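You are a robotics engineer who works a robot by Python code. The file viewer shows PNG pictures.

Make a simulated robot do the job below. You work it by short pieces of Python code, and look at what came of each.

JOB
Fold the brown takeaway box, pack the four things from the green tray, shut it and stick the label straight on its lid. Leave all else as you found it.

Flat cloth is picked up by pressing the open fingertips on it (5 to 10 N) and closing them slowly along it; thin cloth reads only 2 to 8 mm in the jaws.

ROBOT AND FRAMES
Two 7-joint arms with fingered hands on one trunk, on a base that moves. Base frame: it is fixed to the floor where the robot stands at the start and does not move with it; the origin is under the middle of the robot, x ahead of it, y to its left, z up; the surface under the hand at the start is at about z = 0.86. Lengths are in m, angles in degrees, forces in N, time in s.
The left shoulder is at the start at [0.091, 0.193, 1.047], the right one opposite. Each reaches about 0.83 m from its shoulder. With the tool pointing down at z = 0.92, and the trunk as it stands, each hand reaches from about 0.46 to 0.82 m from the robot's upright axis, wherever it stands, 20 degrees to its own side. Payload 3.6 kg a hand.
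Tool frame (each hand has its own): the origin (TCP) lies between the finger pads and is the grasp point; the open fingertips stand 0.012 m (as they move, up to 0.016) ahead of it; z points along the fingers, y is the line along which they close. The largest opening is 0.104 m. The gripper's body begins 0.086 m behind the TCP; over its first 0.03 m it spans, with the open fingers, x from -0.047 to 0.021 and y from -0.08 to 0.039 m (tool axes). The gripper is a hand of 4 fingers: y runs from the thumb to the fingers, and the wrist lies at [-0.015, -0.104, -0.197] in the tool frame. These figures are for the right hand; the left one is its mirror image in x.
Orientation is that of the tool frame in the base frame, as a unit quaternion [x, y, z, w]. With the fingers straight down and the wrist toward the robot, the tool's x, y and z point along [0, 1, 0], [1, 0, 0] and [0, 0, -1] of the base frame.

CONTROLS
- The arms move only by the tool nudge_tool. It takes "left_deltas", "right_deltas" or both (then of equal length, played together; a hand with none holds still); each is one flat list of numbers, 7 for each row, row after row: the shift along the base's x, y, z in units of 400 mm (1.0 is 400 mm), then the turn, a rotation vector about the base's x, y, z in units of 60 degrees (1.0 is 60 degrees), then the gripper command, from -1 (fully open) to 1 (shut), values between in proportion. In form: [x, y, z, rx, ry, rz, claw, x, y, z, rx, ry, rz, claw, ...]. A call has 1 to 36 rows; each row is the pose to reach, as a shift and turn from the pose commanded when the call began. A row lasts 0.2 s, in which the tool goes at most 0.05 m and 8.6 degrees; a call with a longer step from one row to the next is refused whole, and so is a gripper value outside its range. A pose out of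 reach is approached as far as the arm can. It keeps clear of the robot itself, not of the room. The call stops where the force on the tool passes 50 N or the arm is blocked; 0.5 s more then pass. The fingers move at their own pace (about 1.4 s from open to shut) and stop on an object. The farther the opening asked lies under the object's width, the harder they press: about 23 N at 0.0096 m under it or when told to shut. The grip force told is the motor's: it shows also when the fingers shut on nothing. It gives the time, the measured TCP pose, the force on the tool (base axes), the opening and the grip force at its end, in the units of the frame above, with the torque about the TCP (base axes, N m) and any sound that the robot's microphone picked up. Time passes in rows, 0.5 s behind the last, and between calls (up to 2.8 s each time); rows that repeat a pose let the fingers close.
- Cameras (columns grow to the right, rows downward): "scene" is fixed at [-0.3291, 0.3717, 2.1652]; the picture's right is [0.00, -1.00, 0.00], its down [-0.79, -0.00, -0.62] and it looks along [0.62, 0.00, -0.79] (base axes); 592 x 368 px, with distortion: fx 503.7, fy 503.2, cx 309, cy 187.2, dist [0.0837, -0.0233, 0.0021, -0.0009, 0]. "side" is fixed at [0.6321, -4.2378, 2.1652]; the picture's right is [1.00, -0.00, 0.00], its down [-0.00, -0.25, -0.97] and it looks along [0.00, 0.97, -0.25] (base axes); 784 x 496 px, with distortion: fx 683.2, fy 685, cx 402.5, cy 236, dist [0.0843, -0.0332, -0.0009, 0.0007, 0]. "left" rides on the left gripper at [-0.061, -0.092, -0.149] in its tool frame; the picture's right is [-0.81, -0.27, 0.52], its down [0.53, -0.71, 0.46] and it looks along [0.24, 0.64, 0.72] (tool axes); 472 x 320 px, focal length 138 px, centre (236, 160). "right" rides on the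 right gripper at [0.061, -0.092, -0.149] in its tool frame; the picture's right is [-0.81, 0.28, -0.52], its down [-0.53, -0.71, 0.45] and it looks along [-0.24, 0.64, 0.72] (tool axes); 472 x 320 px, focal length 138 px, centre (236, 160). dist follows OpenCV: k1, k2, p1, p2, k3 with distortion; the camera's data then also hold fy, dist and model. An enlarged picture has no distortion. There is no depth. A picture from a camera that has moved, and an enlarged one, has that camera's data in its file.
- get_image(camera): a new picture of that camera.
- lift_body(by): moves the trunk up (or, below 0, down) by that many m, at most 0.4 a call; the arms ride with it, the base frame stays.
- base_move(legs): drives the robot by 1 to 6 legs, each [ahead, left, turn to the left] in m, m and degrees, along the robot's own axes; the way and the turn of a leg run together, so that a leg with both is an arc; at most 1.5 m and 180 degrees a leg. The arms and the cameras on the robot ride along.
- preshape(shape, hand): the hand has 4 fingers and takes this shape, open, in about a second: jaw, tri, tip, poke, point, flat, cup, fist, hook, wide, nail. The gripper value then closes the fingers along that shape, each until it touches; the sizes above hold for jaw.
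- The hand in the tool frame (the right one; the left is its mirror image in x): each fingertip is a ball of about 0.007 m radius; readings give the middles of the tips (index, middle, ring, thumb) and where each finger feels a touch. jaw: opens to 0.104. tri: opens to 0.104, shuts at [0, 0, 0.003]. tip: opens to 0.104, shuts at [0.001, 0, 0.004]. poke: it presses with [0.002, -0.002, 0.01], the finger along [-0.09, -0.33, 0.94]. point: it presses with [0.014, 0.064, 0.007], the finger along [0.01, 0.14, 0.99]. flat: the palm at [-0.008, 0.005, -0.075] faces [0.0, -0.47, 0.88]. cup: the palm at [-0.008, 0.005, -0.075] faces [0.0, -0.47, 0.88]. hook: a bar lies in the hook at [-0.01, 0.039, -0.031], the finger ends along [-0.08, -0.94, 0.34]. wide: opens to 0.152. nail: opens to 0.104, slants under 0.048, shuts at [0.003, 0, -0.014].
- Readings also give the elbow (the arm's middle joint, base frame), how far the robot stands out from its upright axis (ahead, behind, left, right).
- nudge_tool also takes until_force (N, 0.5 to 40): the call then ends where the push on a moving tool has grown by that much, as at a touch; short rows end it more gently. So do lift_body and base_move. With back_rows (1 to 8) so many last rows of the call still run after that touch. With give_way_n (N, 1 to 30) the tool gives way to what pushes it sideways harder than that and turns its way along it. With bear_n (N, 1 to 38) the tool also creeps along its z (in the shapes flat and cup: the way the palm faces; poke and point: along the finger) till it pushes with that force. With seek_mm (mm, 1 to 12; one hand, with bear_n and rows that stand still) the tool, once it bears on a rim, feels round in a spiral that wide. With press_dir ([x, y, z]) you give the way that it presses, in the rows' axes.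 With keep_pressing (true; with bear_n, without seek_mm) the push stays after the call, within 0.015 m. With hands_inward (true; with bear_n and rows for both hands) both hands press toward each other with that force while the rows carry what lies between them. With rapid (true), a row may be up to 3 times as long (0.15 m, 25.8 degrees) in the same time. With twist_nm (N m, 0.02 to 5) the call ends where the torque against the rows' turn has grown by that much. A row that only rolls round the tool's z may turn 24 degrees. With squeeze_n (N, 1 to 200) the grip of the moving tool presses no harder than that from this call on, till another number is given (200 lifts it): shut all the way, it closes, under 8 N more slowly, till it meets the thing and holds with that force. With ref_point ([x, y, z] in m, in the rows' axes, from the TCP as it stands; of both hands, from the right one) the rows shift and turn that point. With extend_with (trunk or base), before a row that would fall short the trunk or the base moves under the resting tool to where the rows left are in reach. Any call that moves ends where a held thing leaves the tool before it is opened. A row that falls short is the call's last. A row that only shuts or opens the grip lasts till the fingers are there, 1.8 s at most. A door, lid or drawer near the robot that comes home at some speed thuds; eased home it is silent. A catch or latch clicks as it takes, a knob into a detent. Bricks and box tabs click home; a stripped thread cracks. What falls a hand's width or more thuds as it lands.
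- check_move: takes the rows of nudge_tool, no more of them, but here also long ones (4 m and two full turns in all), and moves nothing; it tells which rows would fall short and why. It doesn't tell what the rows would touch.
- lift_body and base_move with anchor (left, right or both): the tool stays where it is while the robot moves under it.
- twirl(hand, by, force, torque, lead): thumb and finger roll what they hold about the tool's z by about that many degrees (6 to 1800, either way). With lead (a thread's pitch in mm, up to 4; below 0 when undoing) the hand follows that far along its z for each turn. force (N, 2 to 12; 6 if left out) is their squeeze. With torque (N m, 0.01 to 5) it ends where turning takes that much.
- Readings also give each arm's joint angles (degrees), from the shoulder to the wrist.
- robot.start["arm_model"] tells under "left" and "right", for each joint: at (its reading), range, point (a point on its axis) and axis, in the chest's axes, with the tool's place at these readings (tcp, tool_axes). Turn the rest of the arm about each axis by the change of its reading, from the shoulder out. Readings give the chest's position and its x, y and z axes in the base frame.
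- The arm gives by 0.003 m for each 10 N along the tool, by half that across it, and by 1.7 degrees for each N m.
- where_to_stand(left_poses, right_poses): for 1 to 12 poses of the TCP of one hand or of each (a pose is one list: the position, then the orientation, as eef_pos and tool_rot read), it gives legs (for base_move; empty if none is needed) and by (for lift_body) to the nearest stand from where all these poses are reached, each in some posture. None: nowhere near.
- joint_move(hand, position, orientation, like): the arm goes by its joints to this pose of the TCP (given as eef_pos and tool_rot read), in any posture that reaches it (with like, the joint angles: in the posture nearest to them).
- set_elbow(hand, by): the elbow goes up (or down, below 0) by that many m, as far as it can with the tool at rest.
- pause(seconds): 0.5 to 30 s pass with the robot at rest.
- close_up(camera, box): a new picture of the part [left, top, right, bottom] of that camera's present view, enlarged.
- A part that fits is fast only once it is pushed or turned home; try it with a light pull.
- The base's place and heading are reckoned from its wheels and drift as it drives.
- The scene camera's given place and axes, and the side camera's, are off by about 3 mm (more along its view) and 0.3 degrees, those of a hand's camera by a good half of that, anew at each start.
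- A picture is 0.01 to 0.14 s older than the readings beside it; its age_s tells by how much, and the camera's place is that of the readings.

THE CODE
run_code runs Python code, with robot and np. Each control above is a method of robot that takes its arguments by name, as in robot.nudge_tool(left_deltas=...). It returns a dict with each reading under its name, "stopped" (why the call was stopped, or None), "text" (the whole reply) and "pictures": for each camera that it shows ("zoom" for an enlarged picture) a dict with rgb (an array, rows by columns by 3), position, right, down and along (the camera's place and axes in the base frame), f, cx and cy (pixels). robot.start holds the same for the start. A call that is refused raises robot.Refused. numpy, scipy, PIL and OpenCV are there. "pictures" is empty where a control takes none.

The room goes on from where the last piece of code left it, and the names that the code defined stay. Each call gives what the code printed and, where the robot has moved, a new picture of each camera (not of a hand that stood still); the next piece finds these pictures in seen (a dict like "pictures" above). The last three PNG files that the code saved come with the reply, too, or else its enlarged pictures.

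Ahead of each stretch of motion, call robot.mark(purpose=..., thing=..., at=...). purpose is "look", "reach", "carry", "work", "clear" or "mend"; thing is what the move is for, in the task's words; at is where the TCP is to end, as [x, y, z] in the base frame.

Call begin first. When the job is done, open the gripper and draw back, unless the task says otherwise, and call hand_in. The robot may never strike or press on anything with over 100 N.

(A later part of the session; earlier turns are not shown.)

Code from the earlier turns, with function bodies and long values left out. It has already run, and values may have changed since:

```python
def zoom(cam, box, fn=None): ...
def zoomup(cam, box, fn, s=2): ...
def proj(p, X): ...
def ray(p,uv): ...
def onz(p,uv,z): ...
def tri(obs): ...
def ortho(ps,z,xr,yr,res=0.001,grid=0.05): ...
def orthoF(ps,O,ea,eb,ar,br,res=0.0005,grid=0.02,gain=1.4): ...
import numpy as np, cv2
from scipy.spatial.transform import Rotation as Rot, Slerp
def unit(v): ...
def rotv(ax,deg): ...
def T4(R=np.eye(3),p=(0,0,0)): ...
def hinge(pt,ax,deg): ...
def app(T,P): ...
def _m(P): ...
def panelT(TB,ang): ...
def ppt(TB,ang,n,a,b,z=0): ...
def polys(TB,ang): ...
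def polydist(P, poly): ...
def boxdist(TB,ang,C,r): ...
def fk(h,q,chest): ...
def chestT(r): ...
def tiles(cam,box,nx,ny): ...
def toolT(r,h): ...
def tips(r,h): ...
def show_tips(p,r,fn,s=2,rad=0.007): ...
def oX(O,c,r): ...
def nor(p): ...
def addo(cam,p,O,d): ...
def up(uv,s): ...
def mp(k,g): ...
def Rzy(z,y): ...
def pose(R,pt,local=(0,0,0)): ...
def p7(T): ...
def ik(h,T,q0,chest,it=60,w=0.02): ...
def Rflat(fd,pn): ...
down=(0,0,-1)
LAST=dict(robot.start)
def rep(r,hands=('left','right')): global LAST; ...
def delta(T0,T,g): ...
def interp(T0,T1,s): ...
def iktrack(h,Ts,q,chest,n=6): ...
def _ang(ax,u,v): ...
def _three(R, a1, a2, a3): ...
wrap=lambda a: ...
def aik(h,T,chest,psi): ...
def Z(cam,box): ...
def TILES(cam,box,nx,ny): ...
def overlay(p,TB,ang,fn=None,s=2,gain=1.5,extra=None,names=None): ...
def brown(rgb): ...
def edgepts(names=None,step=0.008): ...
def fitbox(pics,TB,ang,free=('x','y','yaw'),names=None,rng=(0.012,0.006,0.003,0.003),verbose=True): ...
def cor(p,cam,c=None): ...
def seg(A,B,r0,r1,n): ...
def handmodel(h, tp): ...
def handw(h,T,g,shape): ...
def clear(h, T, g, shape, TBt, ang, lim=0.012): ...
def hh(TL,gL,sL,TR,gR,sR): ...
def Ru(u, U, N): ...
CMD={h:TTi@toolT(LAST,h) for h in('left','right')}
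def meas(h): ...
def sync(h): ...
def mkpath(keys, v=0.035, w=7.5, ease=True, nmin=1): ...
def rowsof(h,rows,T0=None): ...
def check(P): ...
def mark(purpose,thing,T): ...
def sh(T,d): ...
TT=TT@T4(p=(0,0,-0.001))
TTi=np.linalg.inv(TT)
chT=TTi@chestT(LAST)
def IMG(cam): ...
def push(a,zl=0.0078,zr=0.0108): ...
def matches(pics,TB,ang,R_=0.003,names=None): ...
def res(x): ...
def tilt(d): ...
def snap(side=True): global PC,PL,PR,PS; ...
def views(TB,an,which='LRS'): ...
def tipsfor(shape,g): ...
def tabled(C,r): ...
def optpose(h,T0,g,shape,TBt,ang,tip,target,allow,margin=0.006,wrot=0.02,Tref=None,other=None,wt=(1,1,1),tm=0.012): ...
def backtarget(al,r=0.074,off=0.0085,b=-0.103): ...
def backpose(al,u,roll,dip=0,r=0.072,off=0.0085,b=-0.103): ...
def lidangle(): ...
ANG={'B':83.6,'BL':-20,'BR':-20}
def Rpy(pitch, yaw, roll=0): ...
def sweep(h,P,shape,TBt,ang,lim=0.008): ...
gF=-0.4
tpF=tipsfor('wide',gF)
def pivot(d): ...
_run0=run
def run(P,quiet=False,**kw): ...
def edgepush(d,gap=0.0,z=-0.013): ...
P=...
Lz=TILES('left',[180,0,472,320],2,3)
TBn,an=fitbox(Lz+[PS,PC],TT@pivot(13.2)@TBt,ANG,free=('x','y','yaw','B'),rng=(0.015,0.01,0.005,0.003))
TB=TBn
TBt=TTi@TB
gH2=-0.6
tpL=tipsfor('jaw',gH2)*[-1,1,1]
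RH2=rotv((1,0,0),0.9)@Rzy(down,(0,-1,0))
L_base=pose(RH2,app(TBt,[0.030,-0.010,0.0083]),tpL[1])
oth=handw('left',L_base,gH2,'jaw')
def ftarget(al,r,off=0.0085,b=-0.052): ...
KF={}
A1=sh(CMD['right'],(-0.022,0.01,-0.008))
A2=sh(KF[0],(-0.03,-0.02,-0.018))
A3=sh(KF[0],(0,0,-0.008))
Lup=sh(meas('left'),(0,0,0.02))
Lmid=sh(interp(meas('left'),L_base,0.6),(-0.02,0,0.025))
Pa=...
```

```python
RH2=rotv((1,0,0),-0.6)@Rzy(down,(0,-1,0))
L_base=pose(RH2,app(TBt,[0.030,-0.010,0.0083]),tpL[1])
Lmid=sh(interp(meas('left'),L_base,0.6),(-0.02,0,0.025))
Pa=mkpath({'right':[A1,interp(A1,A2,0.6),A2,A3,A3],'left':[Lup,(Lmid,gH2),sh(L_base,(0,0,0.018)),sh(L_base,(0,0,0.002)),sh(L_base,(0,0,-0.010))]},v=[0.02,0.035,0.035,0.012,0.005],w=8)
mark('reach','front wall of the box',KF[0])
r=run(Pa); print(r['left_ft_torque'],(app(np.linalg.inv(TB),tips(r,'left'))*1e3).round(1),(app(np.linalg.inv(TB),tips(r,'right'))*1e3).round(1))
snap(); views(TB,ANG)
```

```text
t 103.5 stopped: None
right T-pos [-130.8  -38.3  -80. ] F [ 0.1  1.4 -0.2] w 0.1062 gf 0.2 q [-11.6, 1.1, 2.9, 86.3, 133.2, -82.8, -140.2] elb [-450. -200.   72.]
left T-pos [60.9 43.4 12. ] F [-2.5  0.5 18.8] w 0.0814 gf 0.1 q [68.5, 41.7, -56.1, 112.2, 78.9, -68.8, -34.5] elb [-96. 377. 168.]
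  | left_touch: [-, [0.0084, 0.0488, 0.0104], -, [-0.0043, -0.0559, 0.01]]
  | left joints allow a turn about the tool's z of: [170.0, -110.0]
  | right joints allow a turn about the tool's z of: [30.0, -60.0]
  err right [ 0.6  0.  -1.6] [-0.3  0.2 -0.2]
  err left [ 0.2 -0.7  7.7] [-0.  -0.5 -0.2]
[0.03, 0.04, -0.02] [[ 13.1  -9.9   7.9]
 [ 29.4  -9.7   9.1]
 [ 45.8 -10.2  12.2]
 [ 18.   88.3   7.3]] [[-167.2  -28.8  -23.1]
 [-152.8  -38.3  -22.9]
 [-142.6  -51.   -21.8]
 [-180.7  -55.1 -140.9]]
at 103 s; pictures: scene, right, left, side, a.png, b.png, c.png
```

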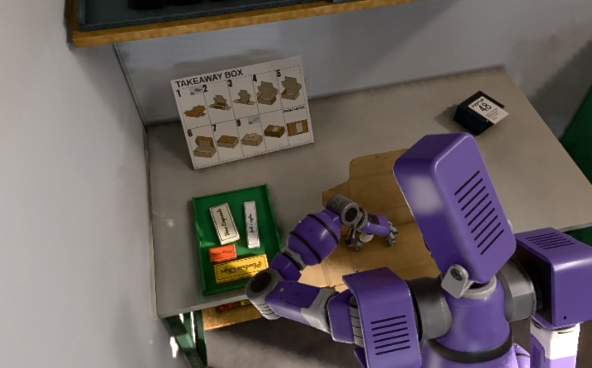

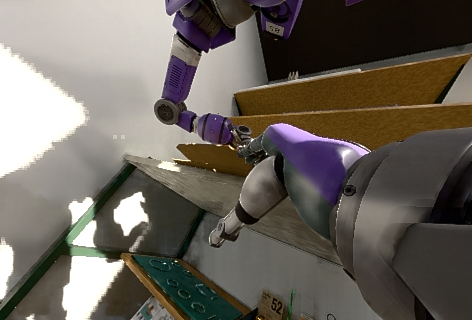

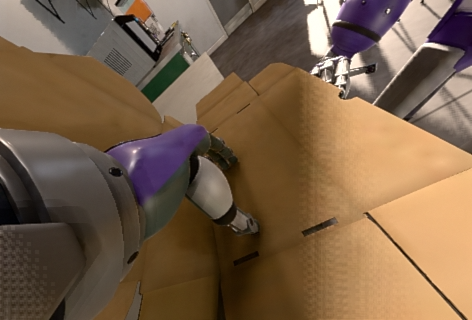

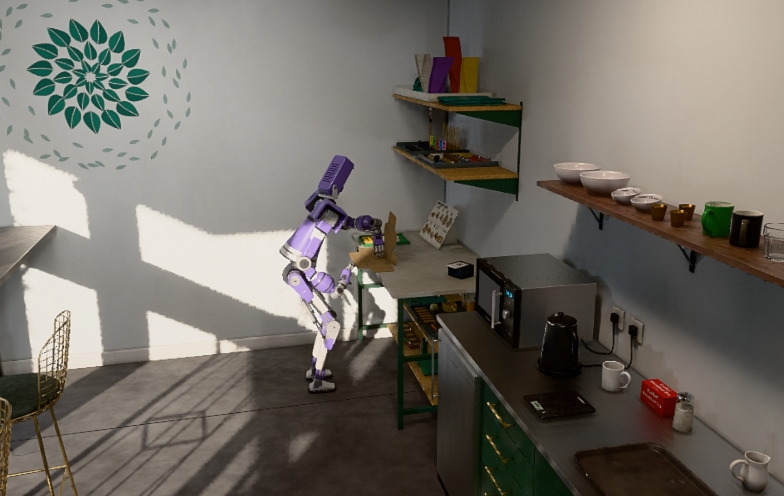

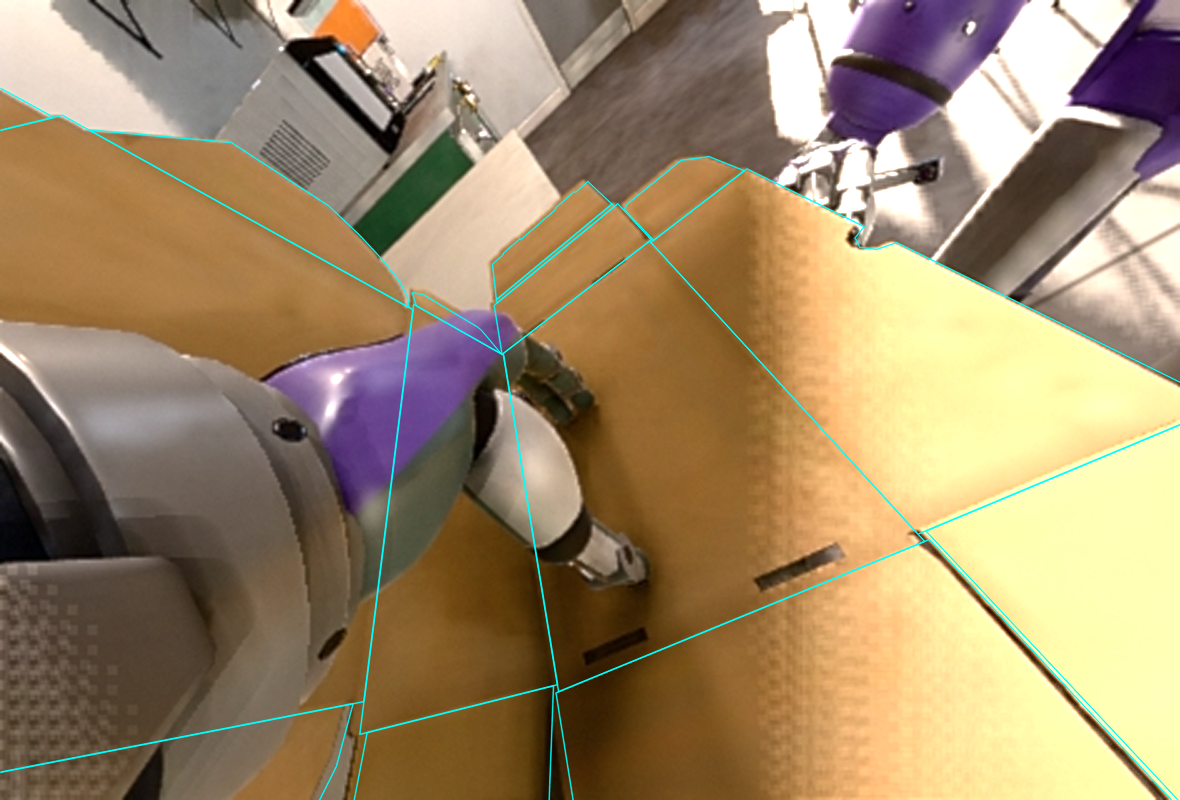

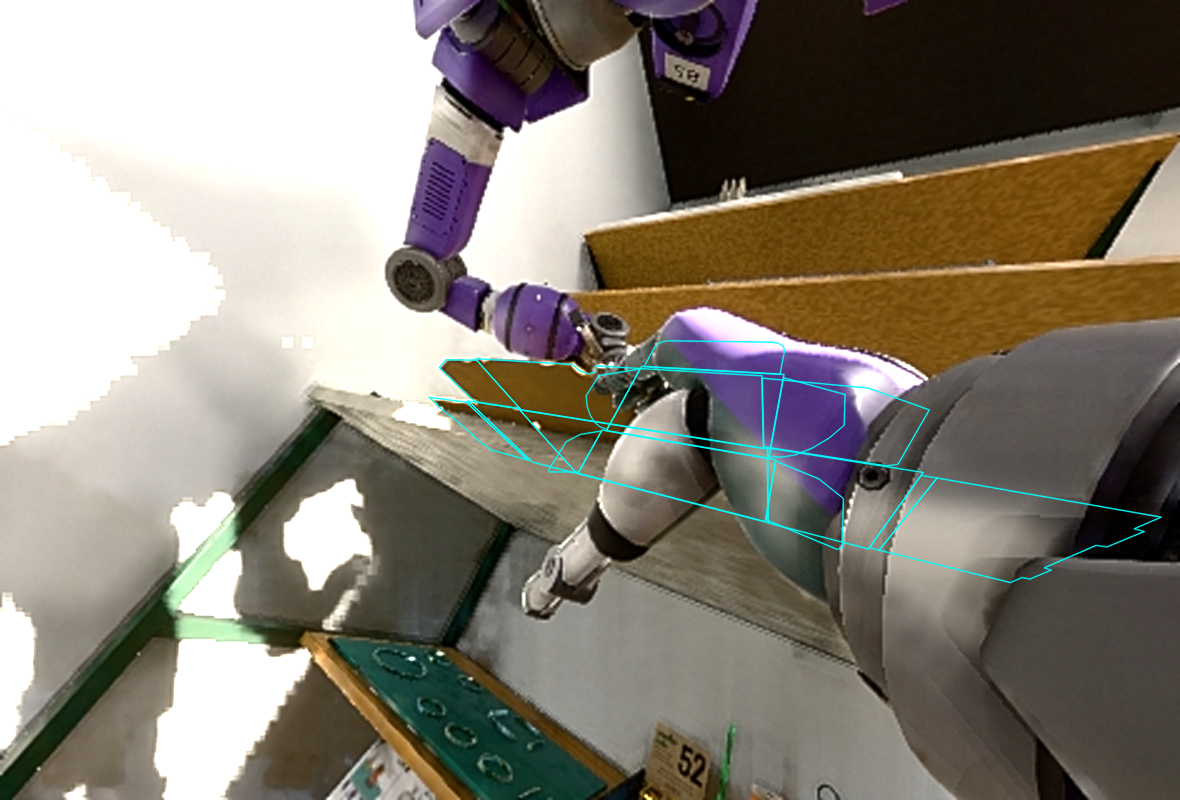

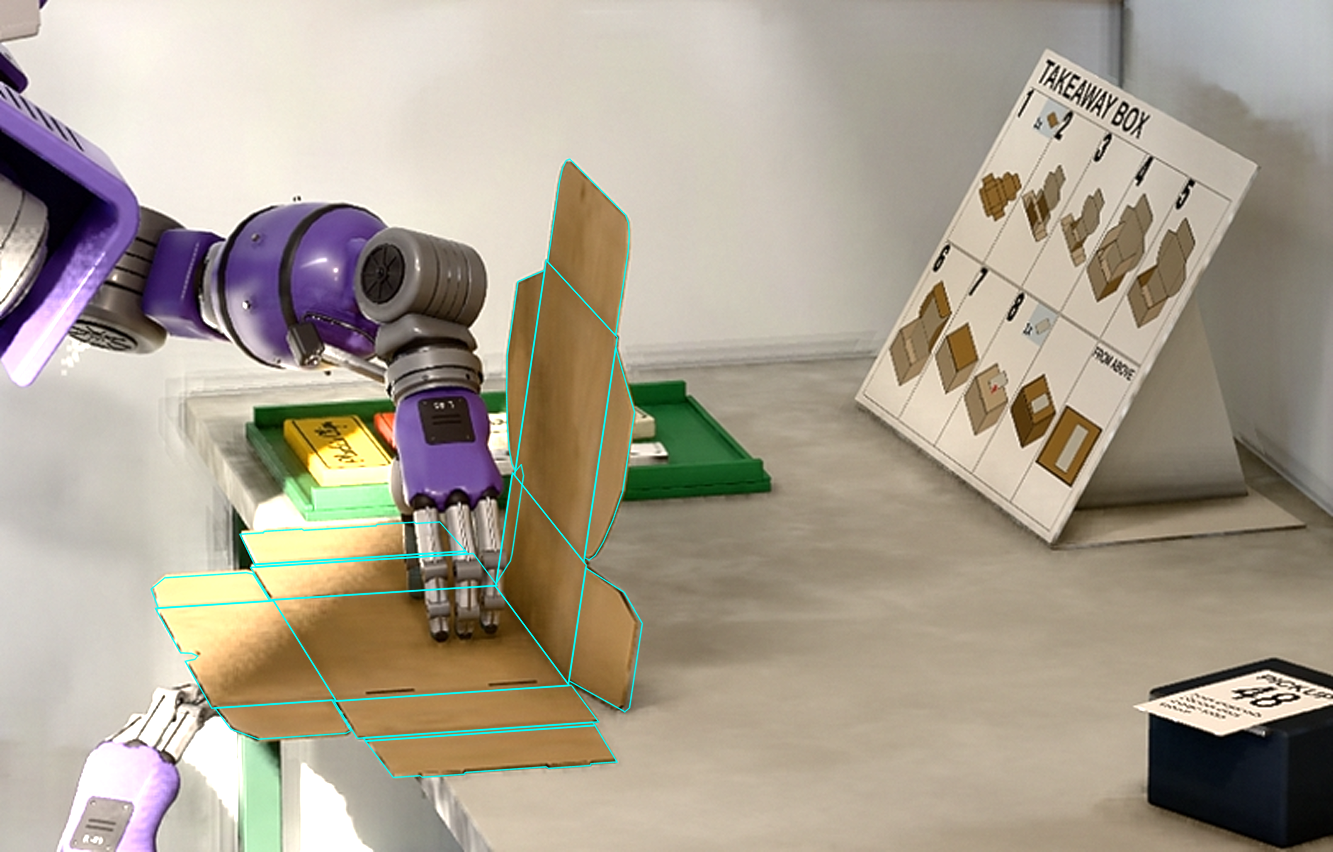

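```python
mark('work','front wall: fold up and over',KF[150])
P=mkpath({'right':[KF[a] for a in (0,20,45,70,95,120,138)],'left':[sh(CMD['left'],(0,0,-0.002))]*7},v=0.016,w=7)
r=run(P); print(r['left_ft_torque'],r['right_ft_torque'],(app(np.linalg.inv(panelT(TB,{'F':138})['F']),tips(r,'right'))*1e3).round(1))
snap(); views(TB,dict(ANG,F=136))
```

```text
t 106.5 stopped: None
right T-pos [-37.8 -73.3   9.4] F [-1.8  2.3  1.4] w 0.1067 gf 0.0 q [-1.4, 44.4, -11.1, 128.6, 102.9, -33.0, -75.6] elb [-363. -406.  122.]
left T-pos [61.3 43.  12.1] F [-1.  -1.2 22.3] w 0.0827 gf 0.7 q [68.5, 41.6, -56.3, 112.0, 78.6, -68.8, -34.5] elb [-98. 376. 171.]
  | left_touch: [-, [0.0079, 0.048, 0.0113], -, [-0.0042, -0.057, 0.01]]
  | right_touch: [-, -, [-0.0315, 0.069, 0.0044], -]
  | left joints allow a turn about the tool's z of: [170.0, -110.0]
  | right joints allow a turn about the tool's z of: [20.0, -190.0]
  err right [2.  1.2 0.9] [-0.2 -0.5  0.1]
  err left [ 0.5 -1.1  9.8] [ 0.2 -0.6 -0.2]
[0.19, 0.04, 0.0] [0.05, -0.18, 0.16] [[-117.1  -34.4  -26.1]
 [-128.7  -40.8  -15.1]
 [-143.4  -47.9  -10.2]
 [ -39.  -120.4    9.7]]
at 107 s; pictures: scene, right, side, a.png, b.png, c.png
```

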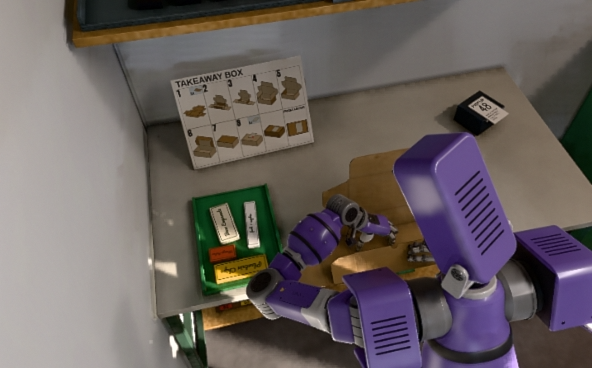

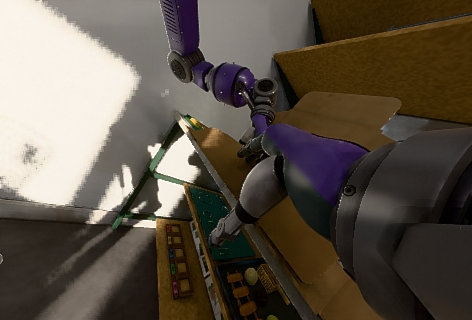

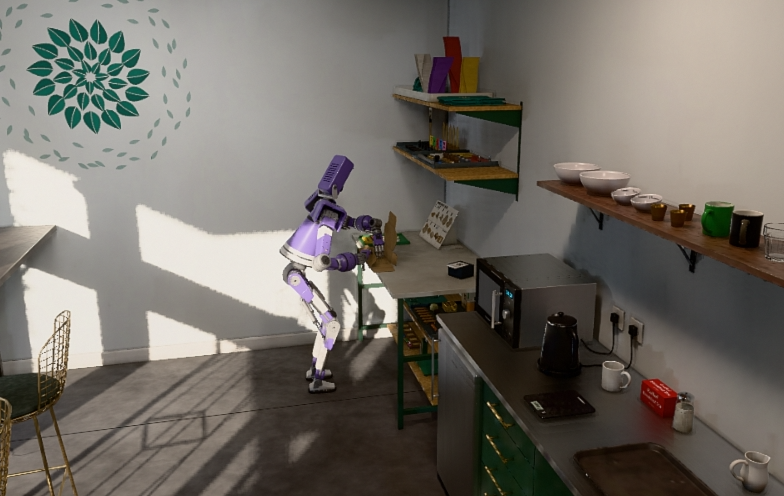

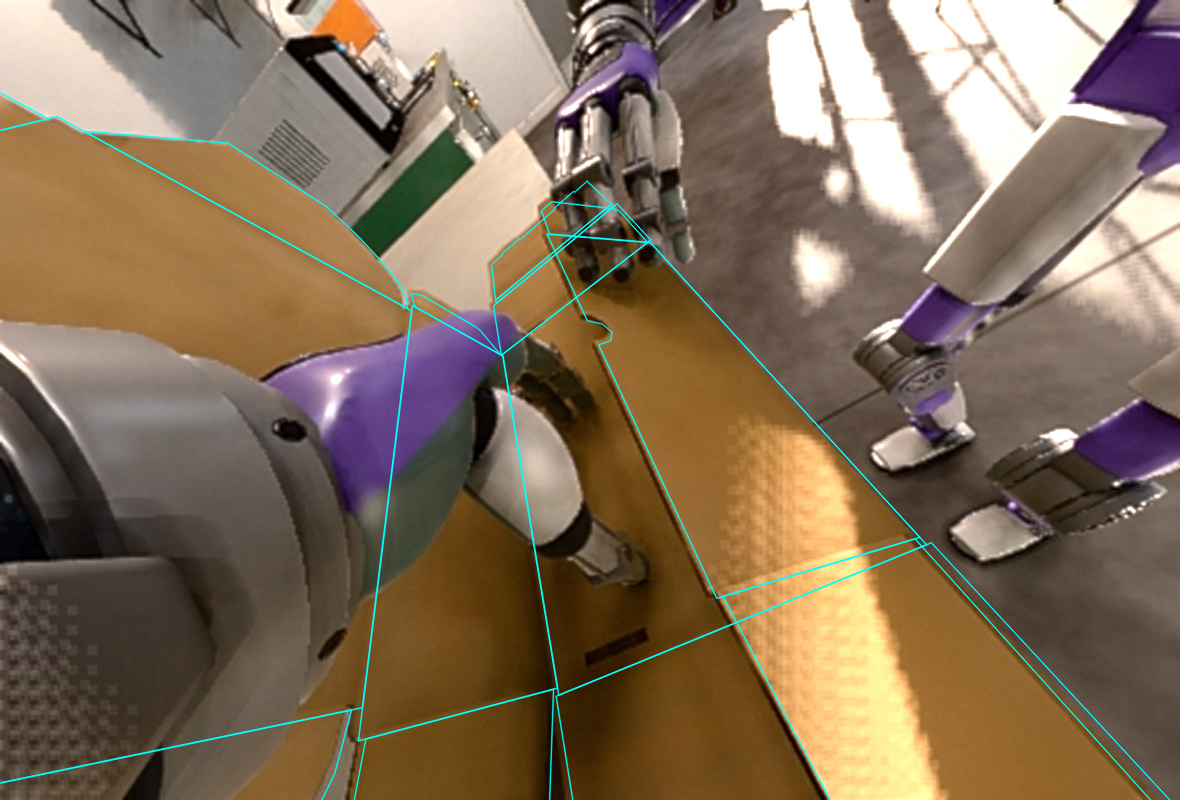

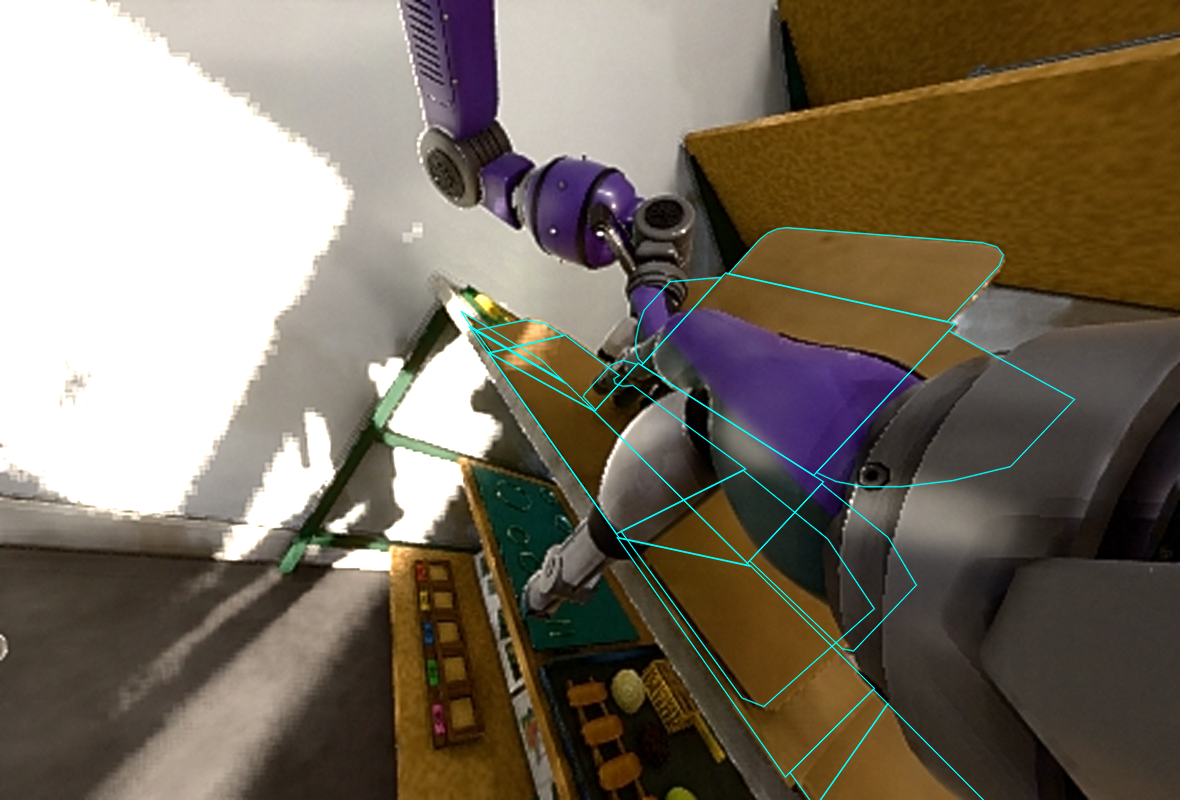

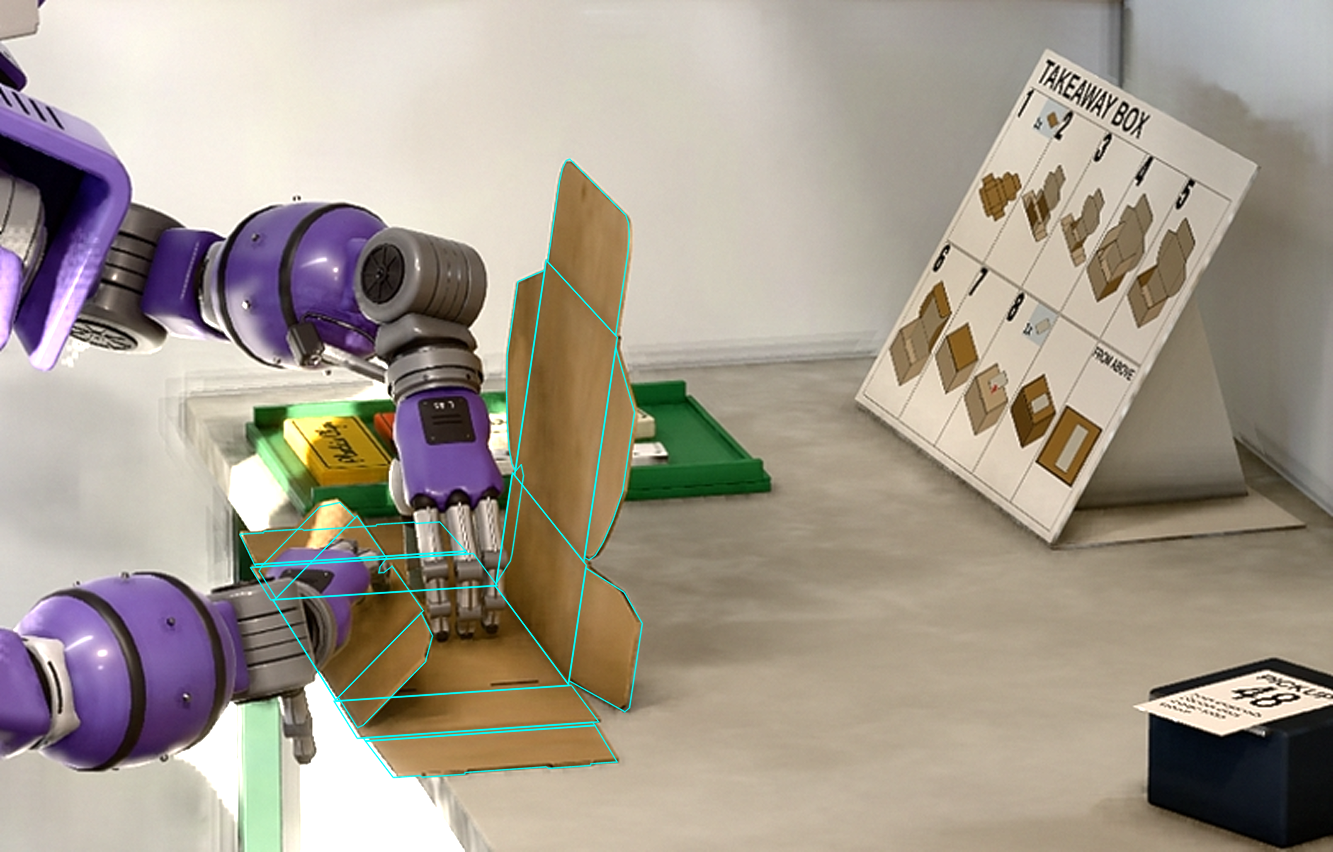

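```python
K155=pose(Rpy(54,64),ftarget(155,0.061,0.0085),tpF[2])
print(clear('right',K155,gF,'wide',TBt,dict(ANG,F=150,FR=-25),0.012),hh(meas('left'),gH2,'jaw',K155,gF,'wide'))
P=mkpath({'right':[KF[150],K155]},v=0.005,w=7)
r=run(P); print(r['left_wrist_force'],r['right_ft_torque'],(app(np.linalg.inv(panelT(TB,{'F':148})['F']),tips(r,'right'))*1e3).round(1))
snap(); views(TB,dict(ANG,F=148),'LS')
```

```text
F:tip2-5 F:tip1+0 FR:thb+7 F:mid+8 F:tip0+8 FR:thm+9 oR:thm+10 36(mid,tip2)
t 107.9 stopped: None
right T-pos [-28.5 -77.1   5.8] F [-10.3  -5.6  12.5] w 0.1067 gf 0.1 q [2.6, 48.2, -14.6, 129.1, 97.3, -30.3, -68.2] elb [-343. -420.  131.]
  | left_touch: [-, [0.008, 0.0479, 0.0115], -, [-0.004, -0.0568, 0.0099]]
  | right_touch: [-, -, [-0.0293, 0.0682, 0.0033], -]
  | right joints allow a turn about the tool's z of: [60.0, -210.0]
  err right [1.5 0.4 7.5] [ 1.1 -2.2  0.2]
[0.7, -1.1, 20.7] [0.94, -0.81, 0.07] [[-116.8  -36.2  -22.3]
 [-130.3  -42.6  -13.6]
 [-144.3  -48.9  -12.8]
 [ -48.4 -126.4   21.8]]
at 108 s; pictures: scene, right, side, a.png, b.png
```

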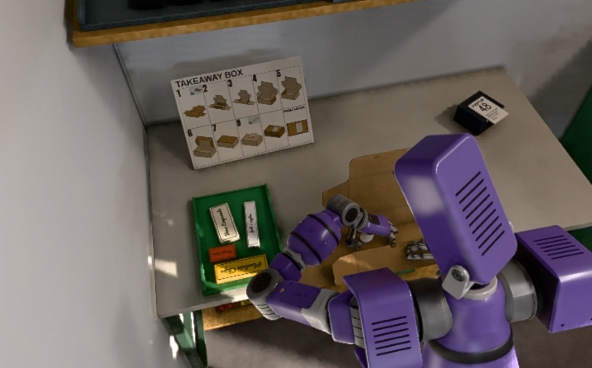

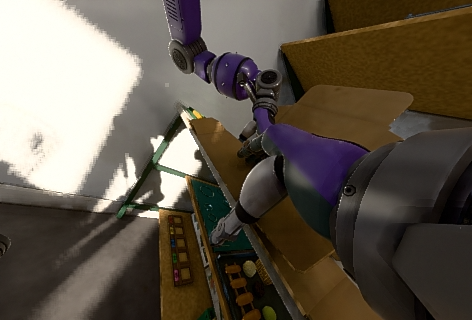

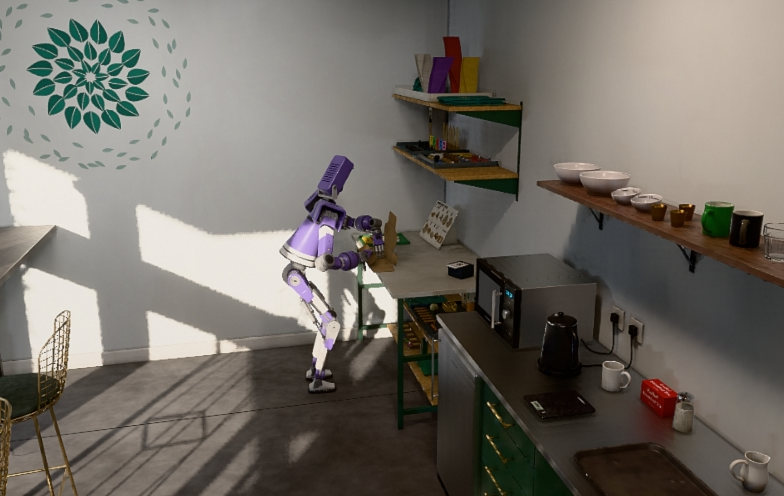

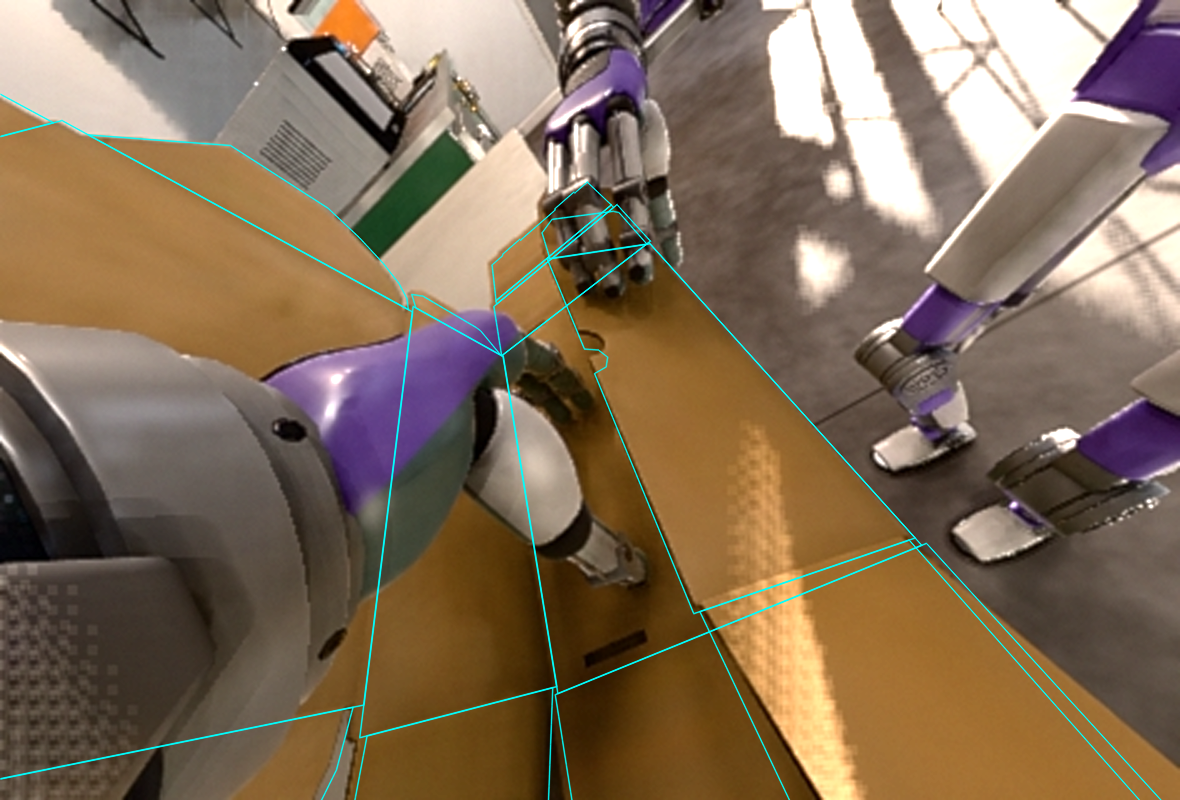

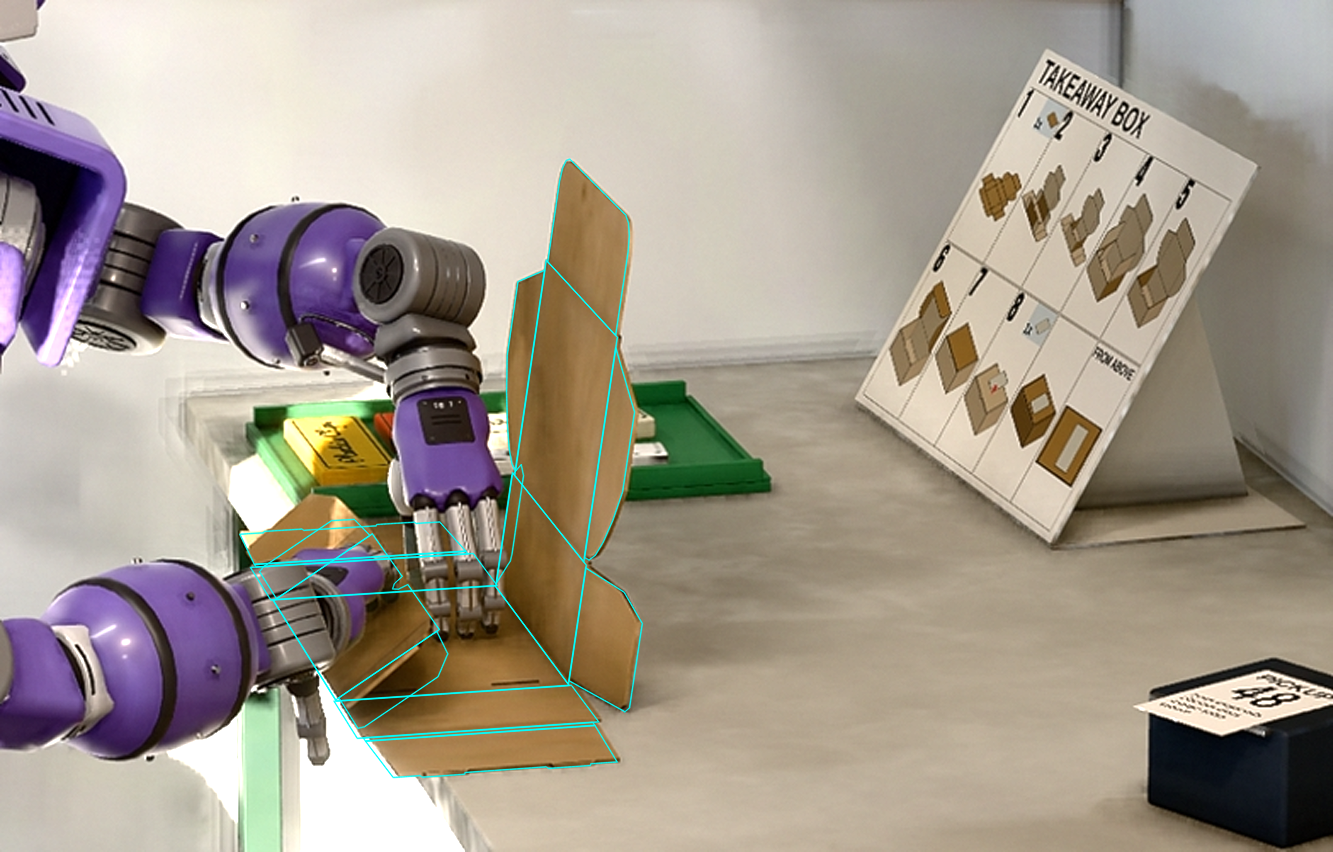

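```python
K159=pose(Rpy(54,64),ftarget(160,0.060,0.0085),tpF[2])
r=run({'right':[(interp(K155,K159,s_),gF) for s_ in (0.4,0.8,1,1,1,1,1,1)]})
def Rside(tilt,yaw,h='right'):
    # tool z toward the box, 'tilt' below horizontal, fingers away from the robot
    s=1 if h=='right' else -1
    return rotv((0,0,1),-s*yaw)@rotv((1,0,0),-s*tilt)@Rzy((0,s,0),(1,0,0))
Rout=pose(Rpy(36,62),ftarget(62,0.064,0.012),tpF[2])
P=mkpath({'right':[KF[138],KF[120],KF[95],pose(Rpy(35,61),ftarget(78,0.063,0.010),tpF[2]),Rout]},v=0.02,w=8)
mark('clear','front wall: let it rise',Rout)
r=run(P)
snap(); Lz=TILES('left',[180,0,472,320],2,3)
TBn,an=fitbox(Lz+[PS,PC],TB,dict(ANG,F=80,FL=-20,FR=-20),free=('x','y','yaw','B','F','FL','FR'),rng=(0.01,0.005,0.003)); print(an,(TTi@TBn).round(4))
views(TBn,an,'LCS')
```

```text
t 110.0 stopped: None
right T-pos [-28.3 -76.3   3. ] F [-11.2  -1.4  16.9] w 0.1067 gf 0.1 q [2.8, 47.3, -14.6, 128.1, 98.7, -31.1, -70.7] elb [-347. -416.  127.]
  | left_mean force: [1.12, -1.0, 20.38]
  | left_touch: [-, [0.0082, 0.0483, 0.0111], -, [-0.0034, -0.0571, 0.0087]]
  | right_mean force: [-9.75, -4.61, 16.55]
  | right_touch: [-, -, [-0.0309, 0.0672, 0.004], -]
  | right joints allow a turn about the tool's z of: [60.0, -220.0]
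  err right [-0.   1.2  9.7] [ 1.3 -2.8  0.7]
t 111.8 stopped: None
right T-pos [-116.   -64.5    2.5] F [-0.1 -0.4 -0.1] w 0.1065 gf 0.0 q [-21.8, 27.0, -1.1, 126.1, 122.1, -47.4, -109.9] elb [-472. -332.  128.]
  | left_touch: [-, [0.0083, 0.0482, 0.0117], -, [-0.0045, -0.0569, 0.0104]]
  | right joints allow a turn about the tool's z of: [80.0, -120.0]
  err right [ 1.1 -1.2 -0.1] [-0.1 -0.2 -0.3]
n 439 med 0.72 {'x': np.float64(1.61), 'y': np.float64(-1.0), 'yaw': np.float64(0.71), 'B': np.float64(-0.01), 'F': np.float64(0.88), 'FL': np.float64(-0.02), 'FR': np.float64(0.16)} {np.str_('lR'): 23, np.str_('B'): 28, np.str_('BL'): 15, np.str_('BR'): 23, np.str_('sL'): 3, np.str_('FL'): 9, np.str_('lid'): 17, np.str_('base'): 59, np.str_('lF'): 50, np.str_('lL'): 39, np.str_('F'): 66, np.str_('iL'): 13, np.str_('FR'): 6, np.str_('iR'): 56, np.str_('oR'): 15, np.str_('oL'): 17}
{'B': np.float64(81.38715717819032), 'BL': -20, 'BR': -20, 'F': np.float64(80.88041503435642), 'FL': np.float64(-20.016414844375085), 'FR': np.float64(-19.839721205305086)} [[ 1.     -0.0051  0.      0.0434]
 [ 0.0051  1.      0.      0.0042]
 [ 0.      0.      1.      0.001 ]
 [ 0.      0.      0.      1.    ]]
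at 112 s; pictures: scene, right, side, a.png, b.png, c.png
```

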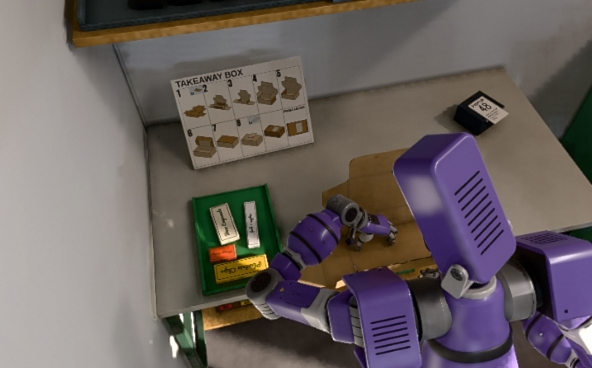

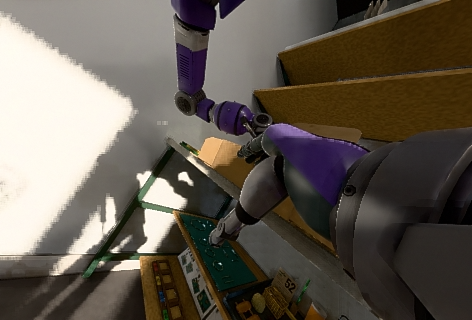

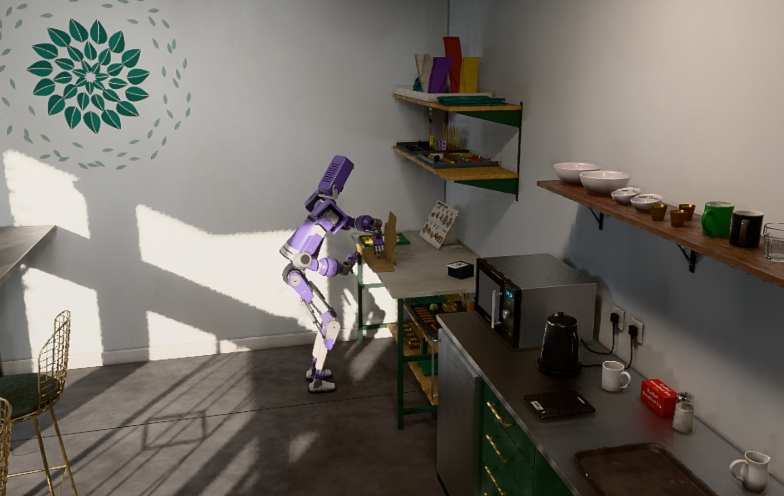

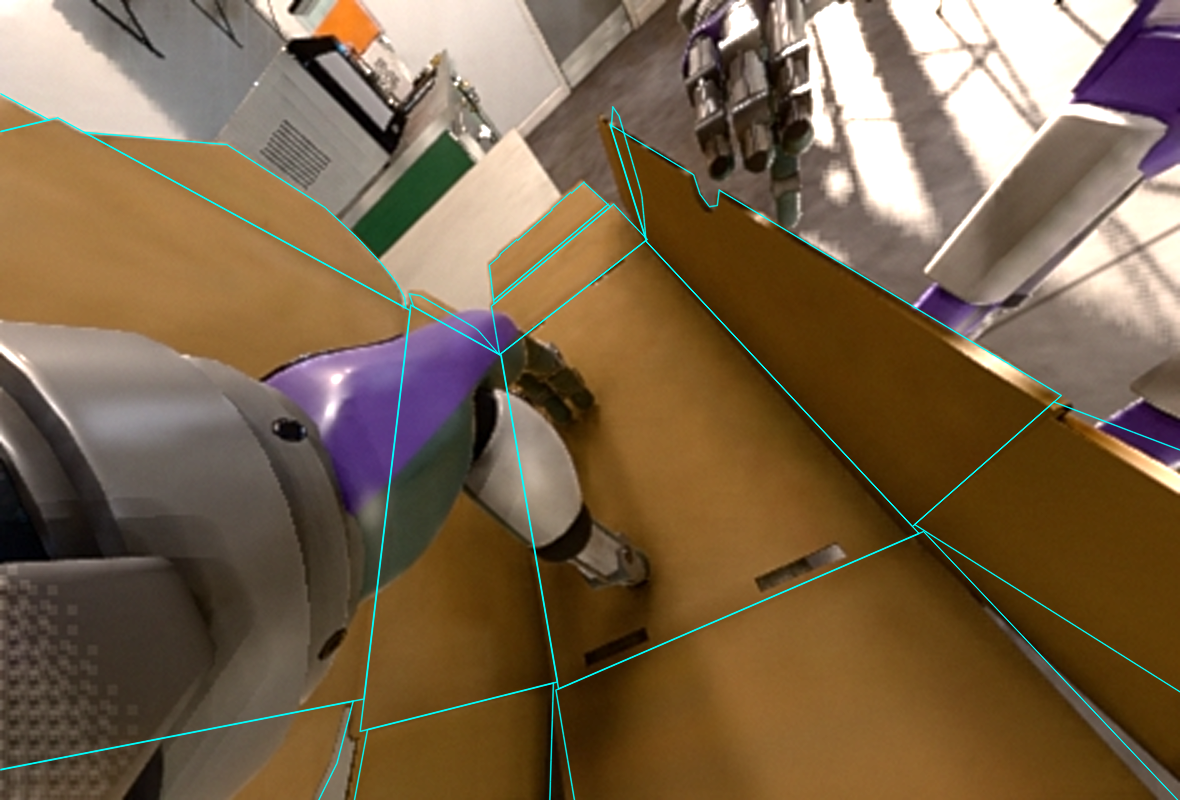

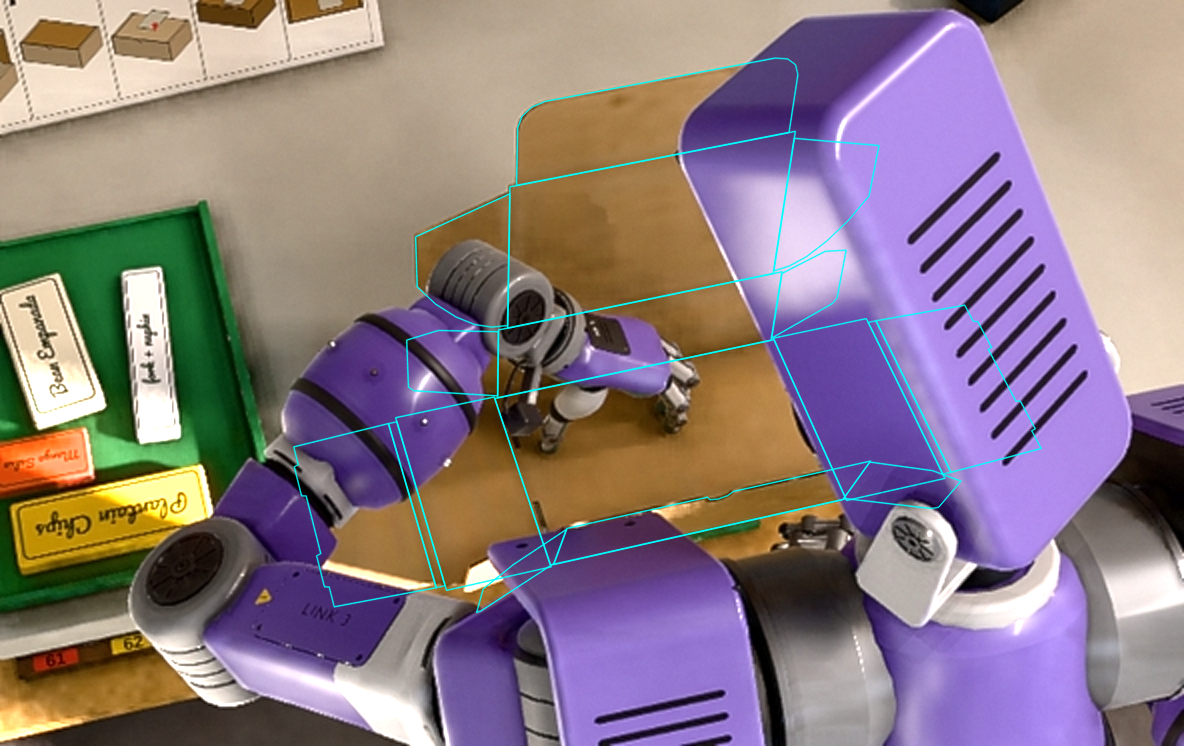

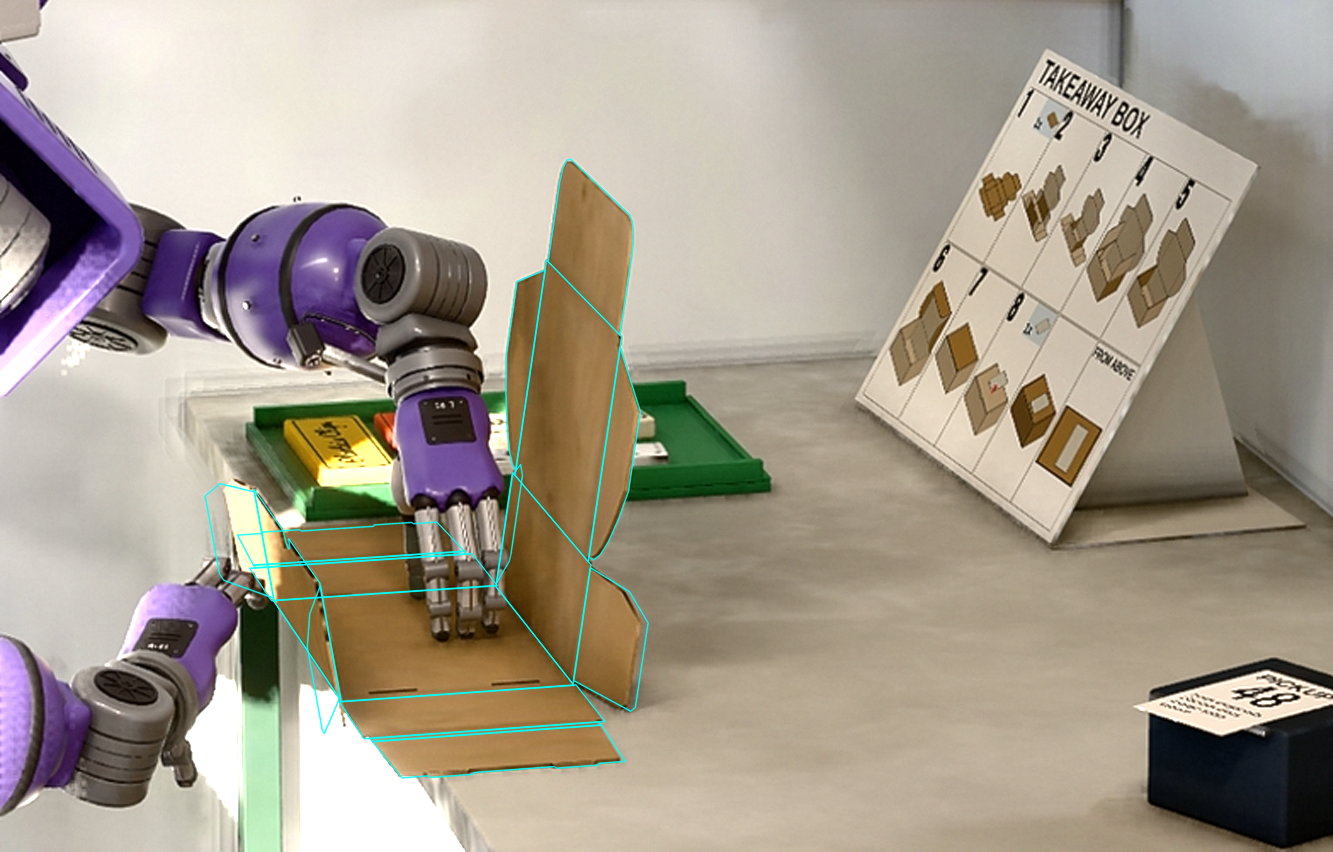

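```python
import inspect
ANG.update({'F':81,'FL':-6,'FR':-6})
snap(); views(TB,ANG,'LRC')
```

```text
at 112 s; pictures: a.png, b.png, c.png
```

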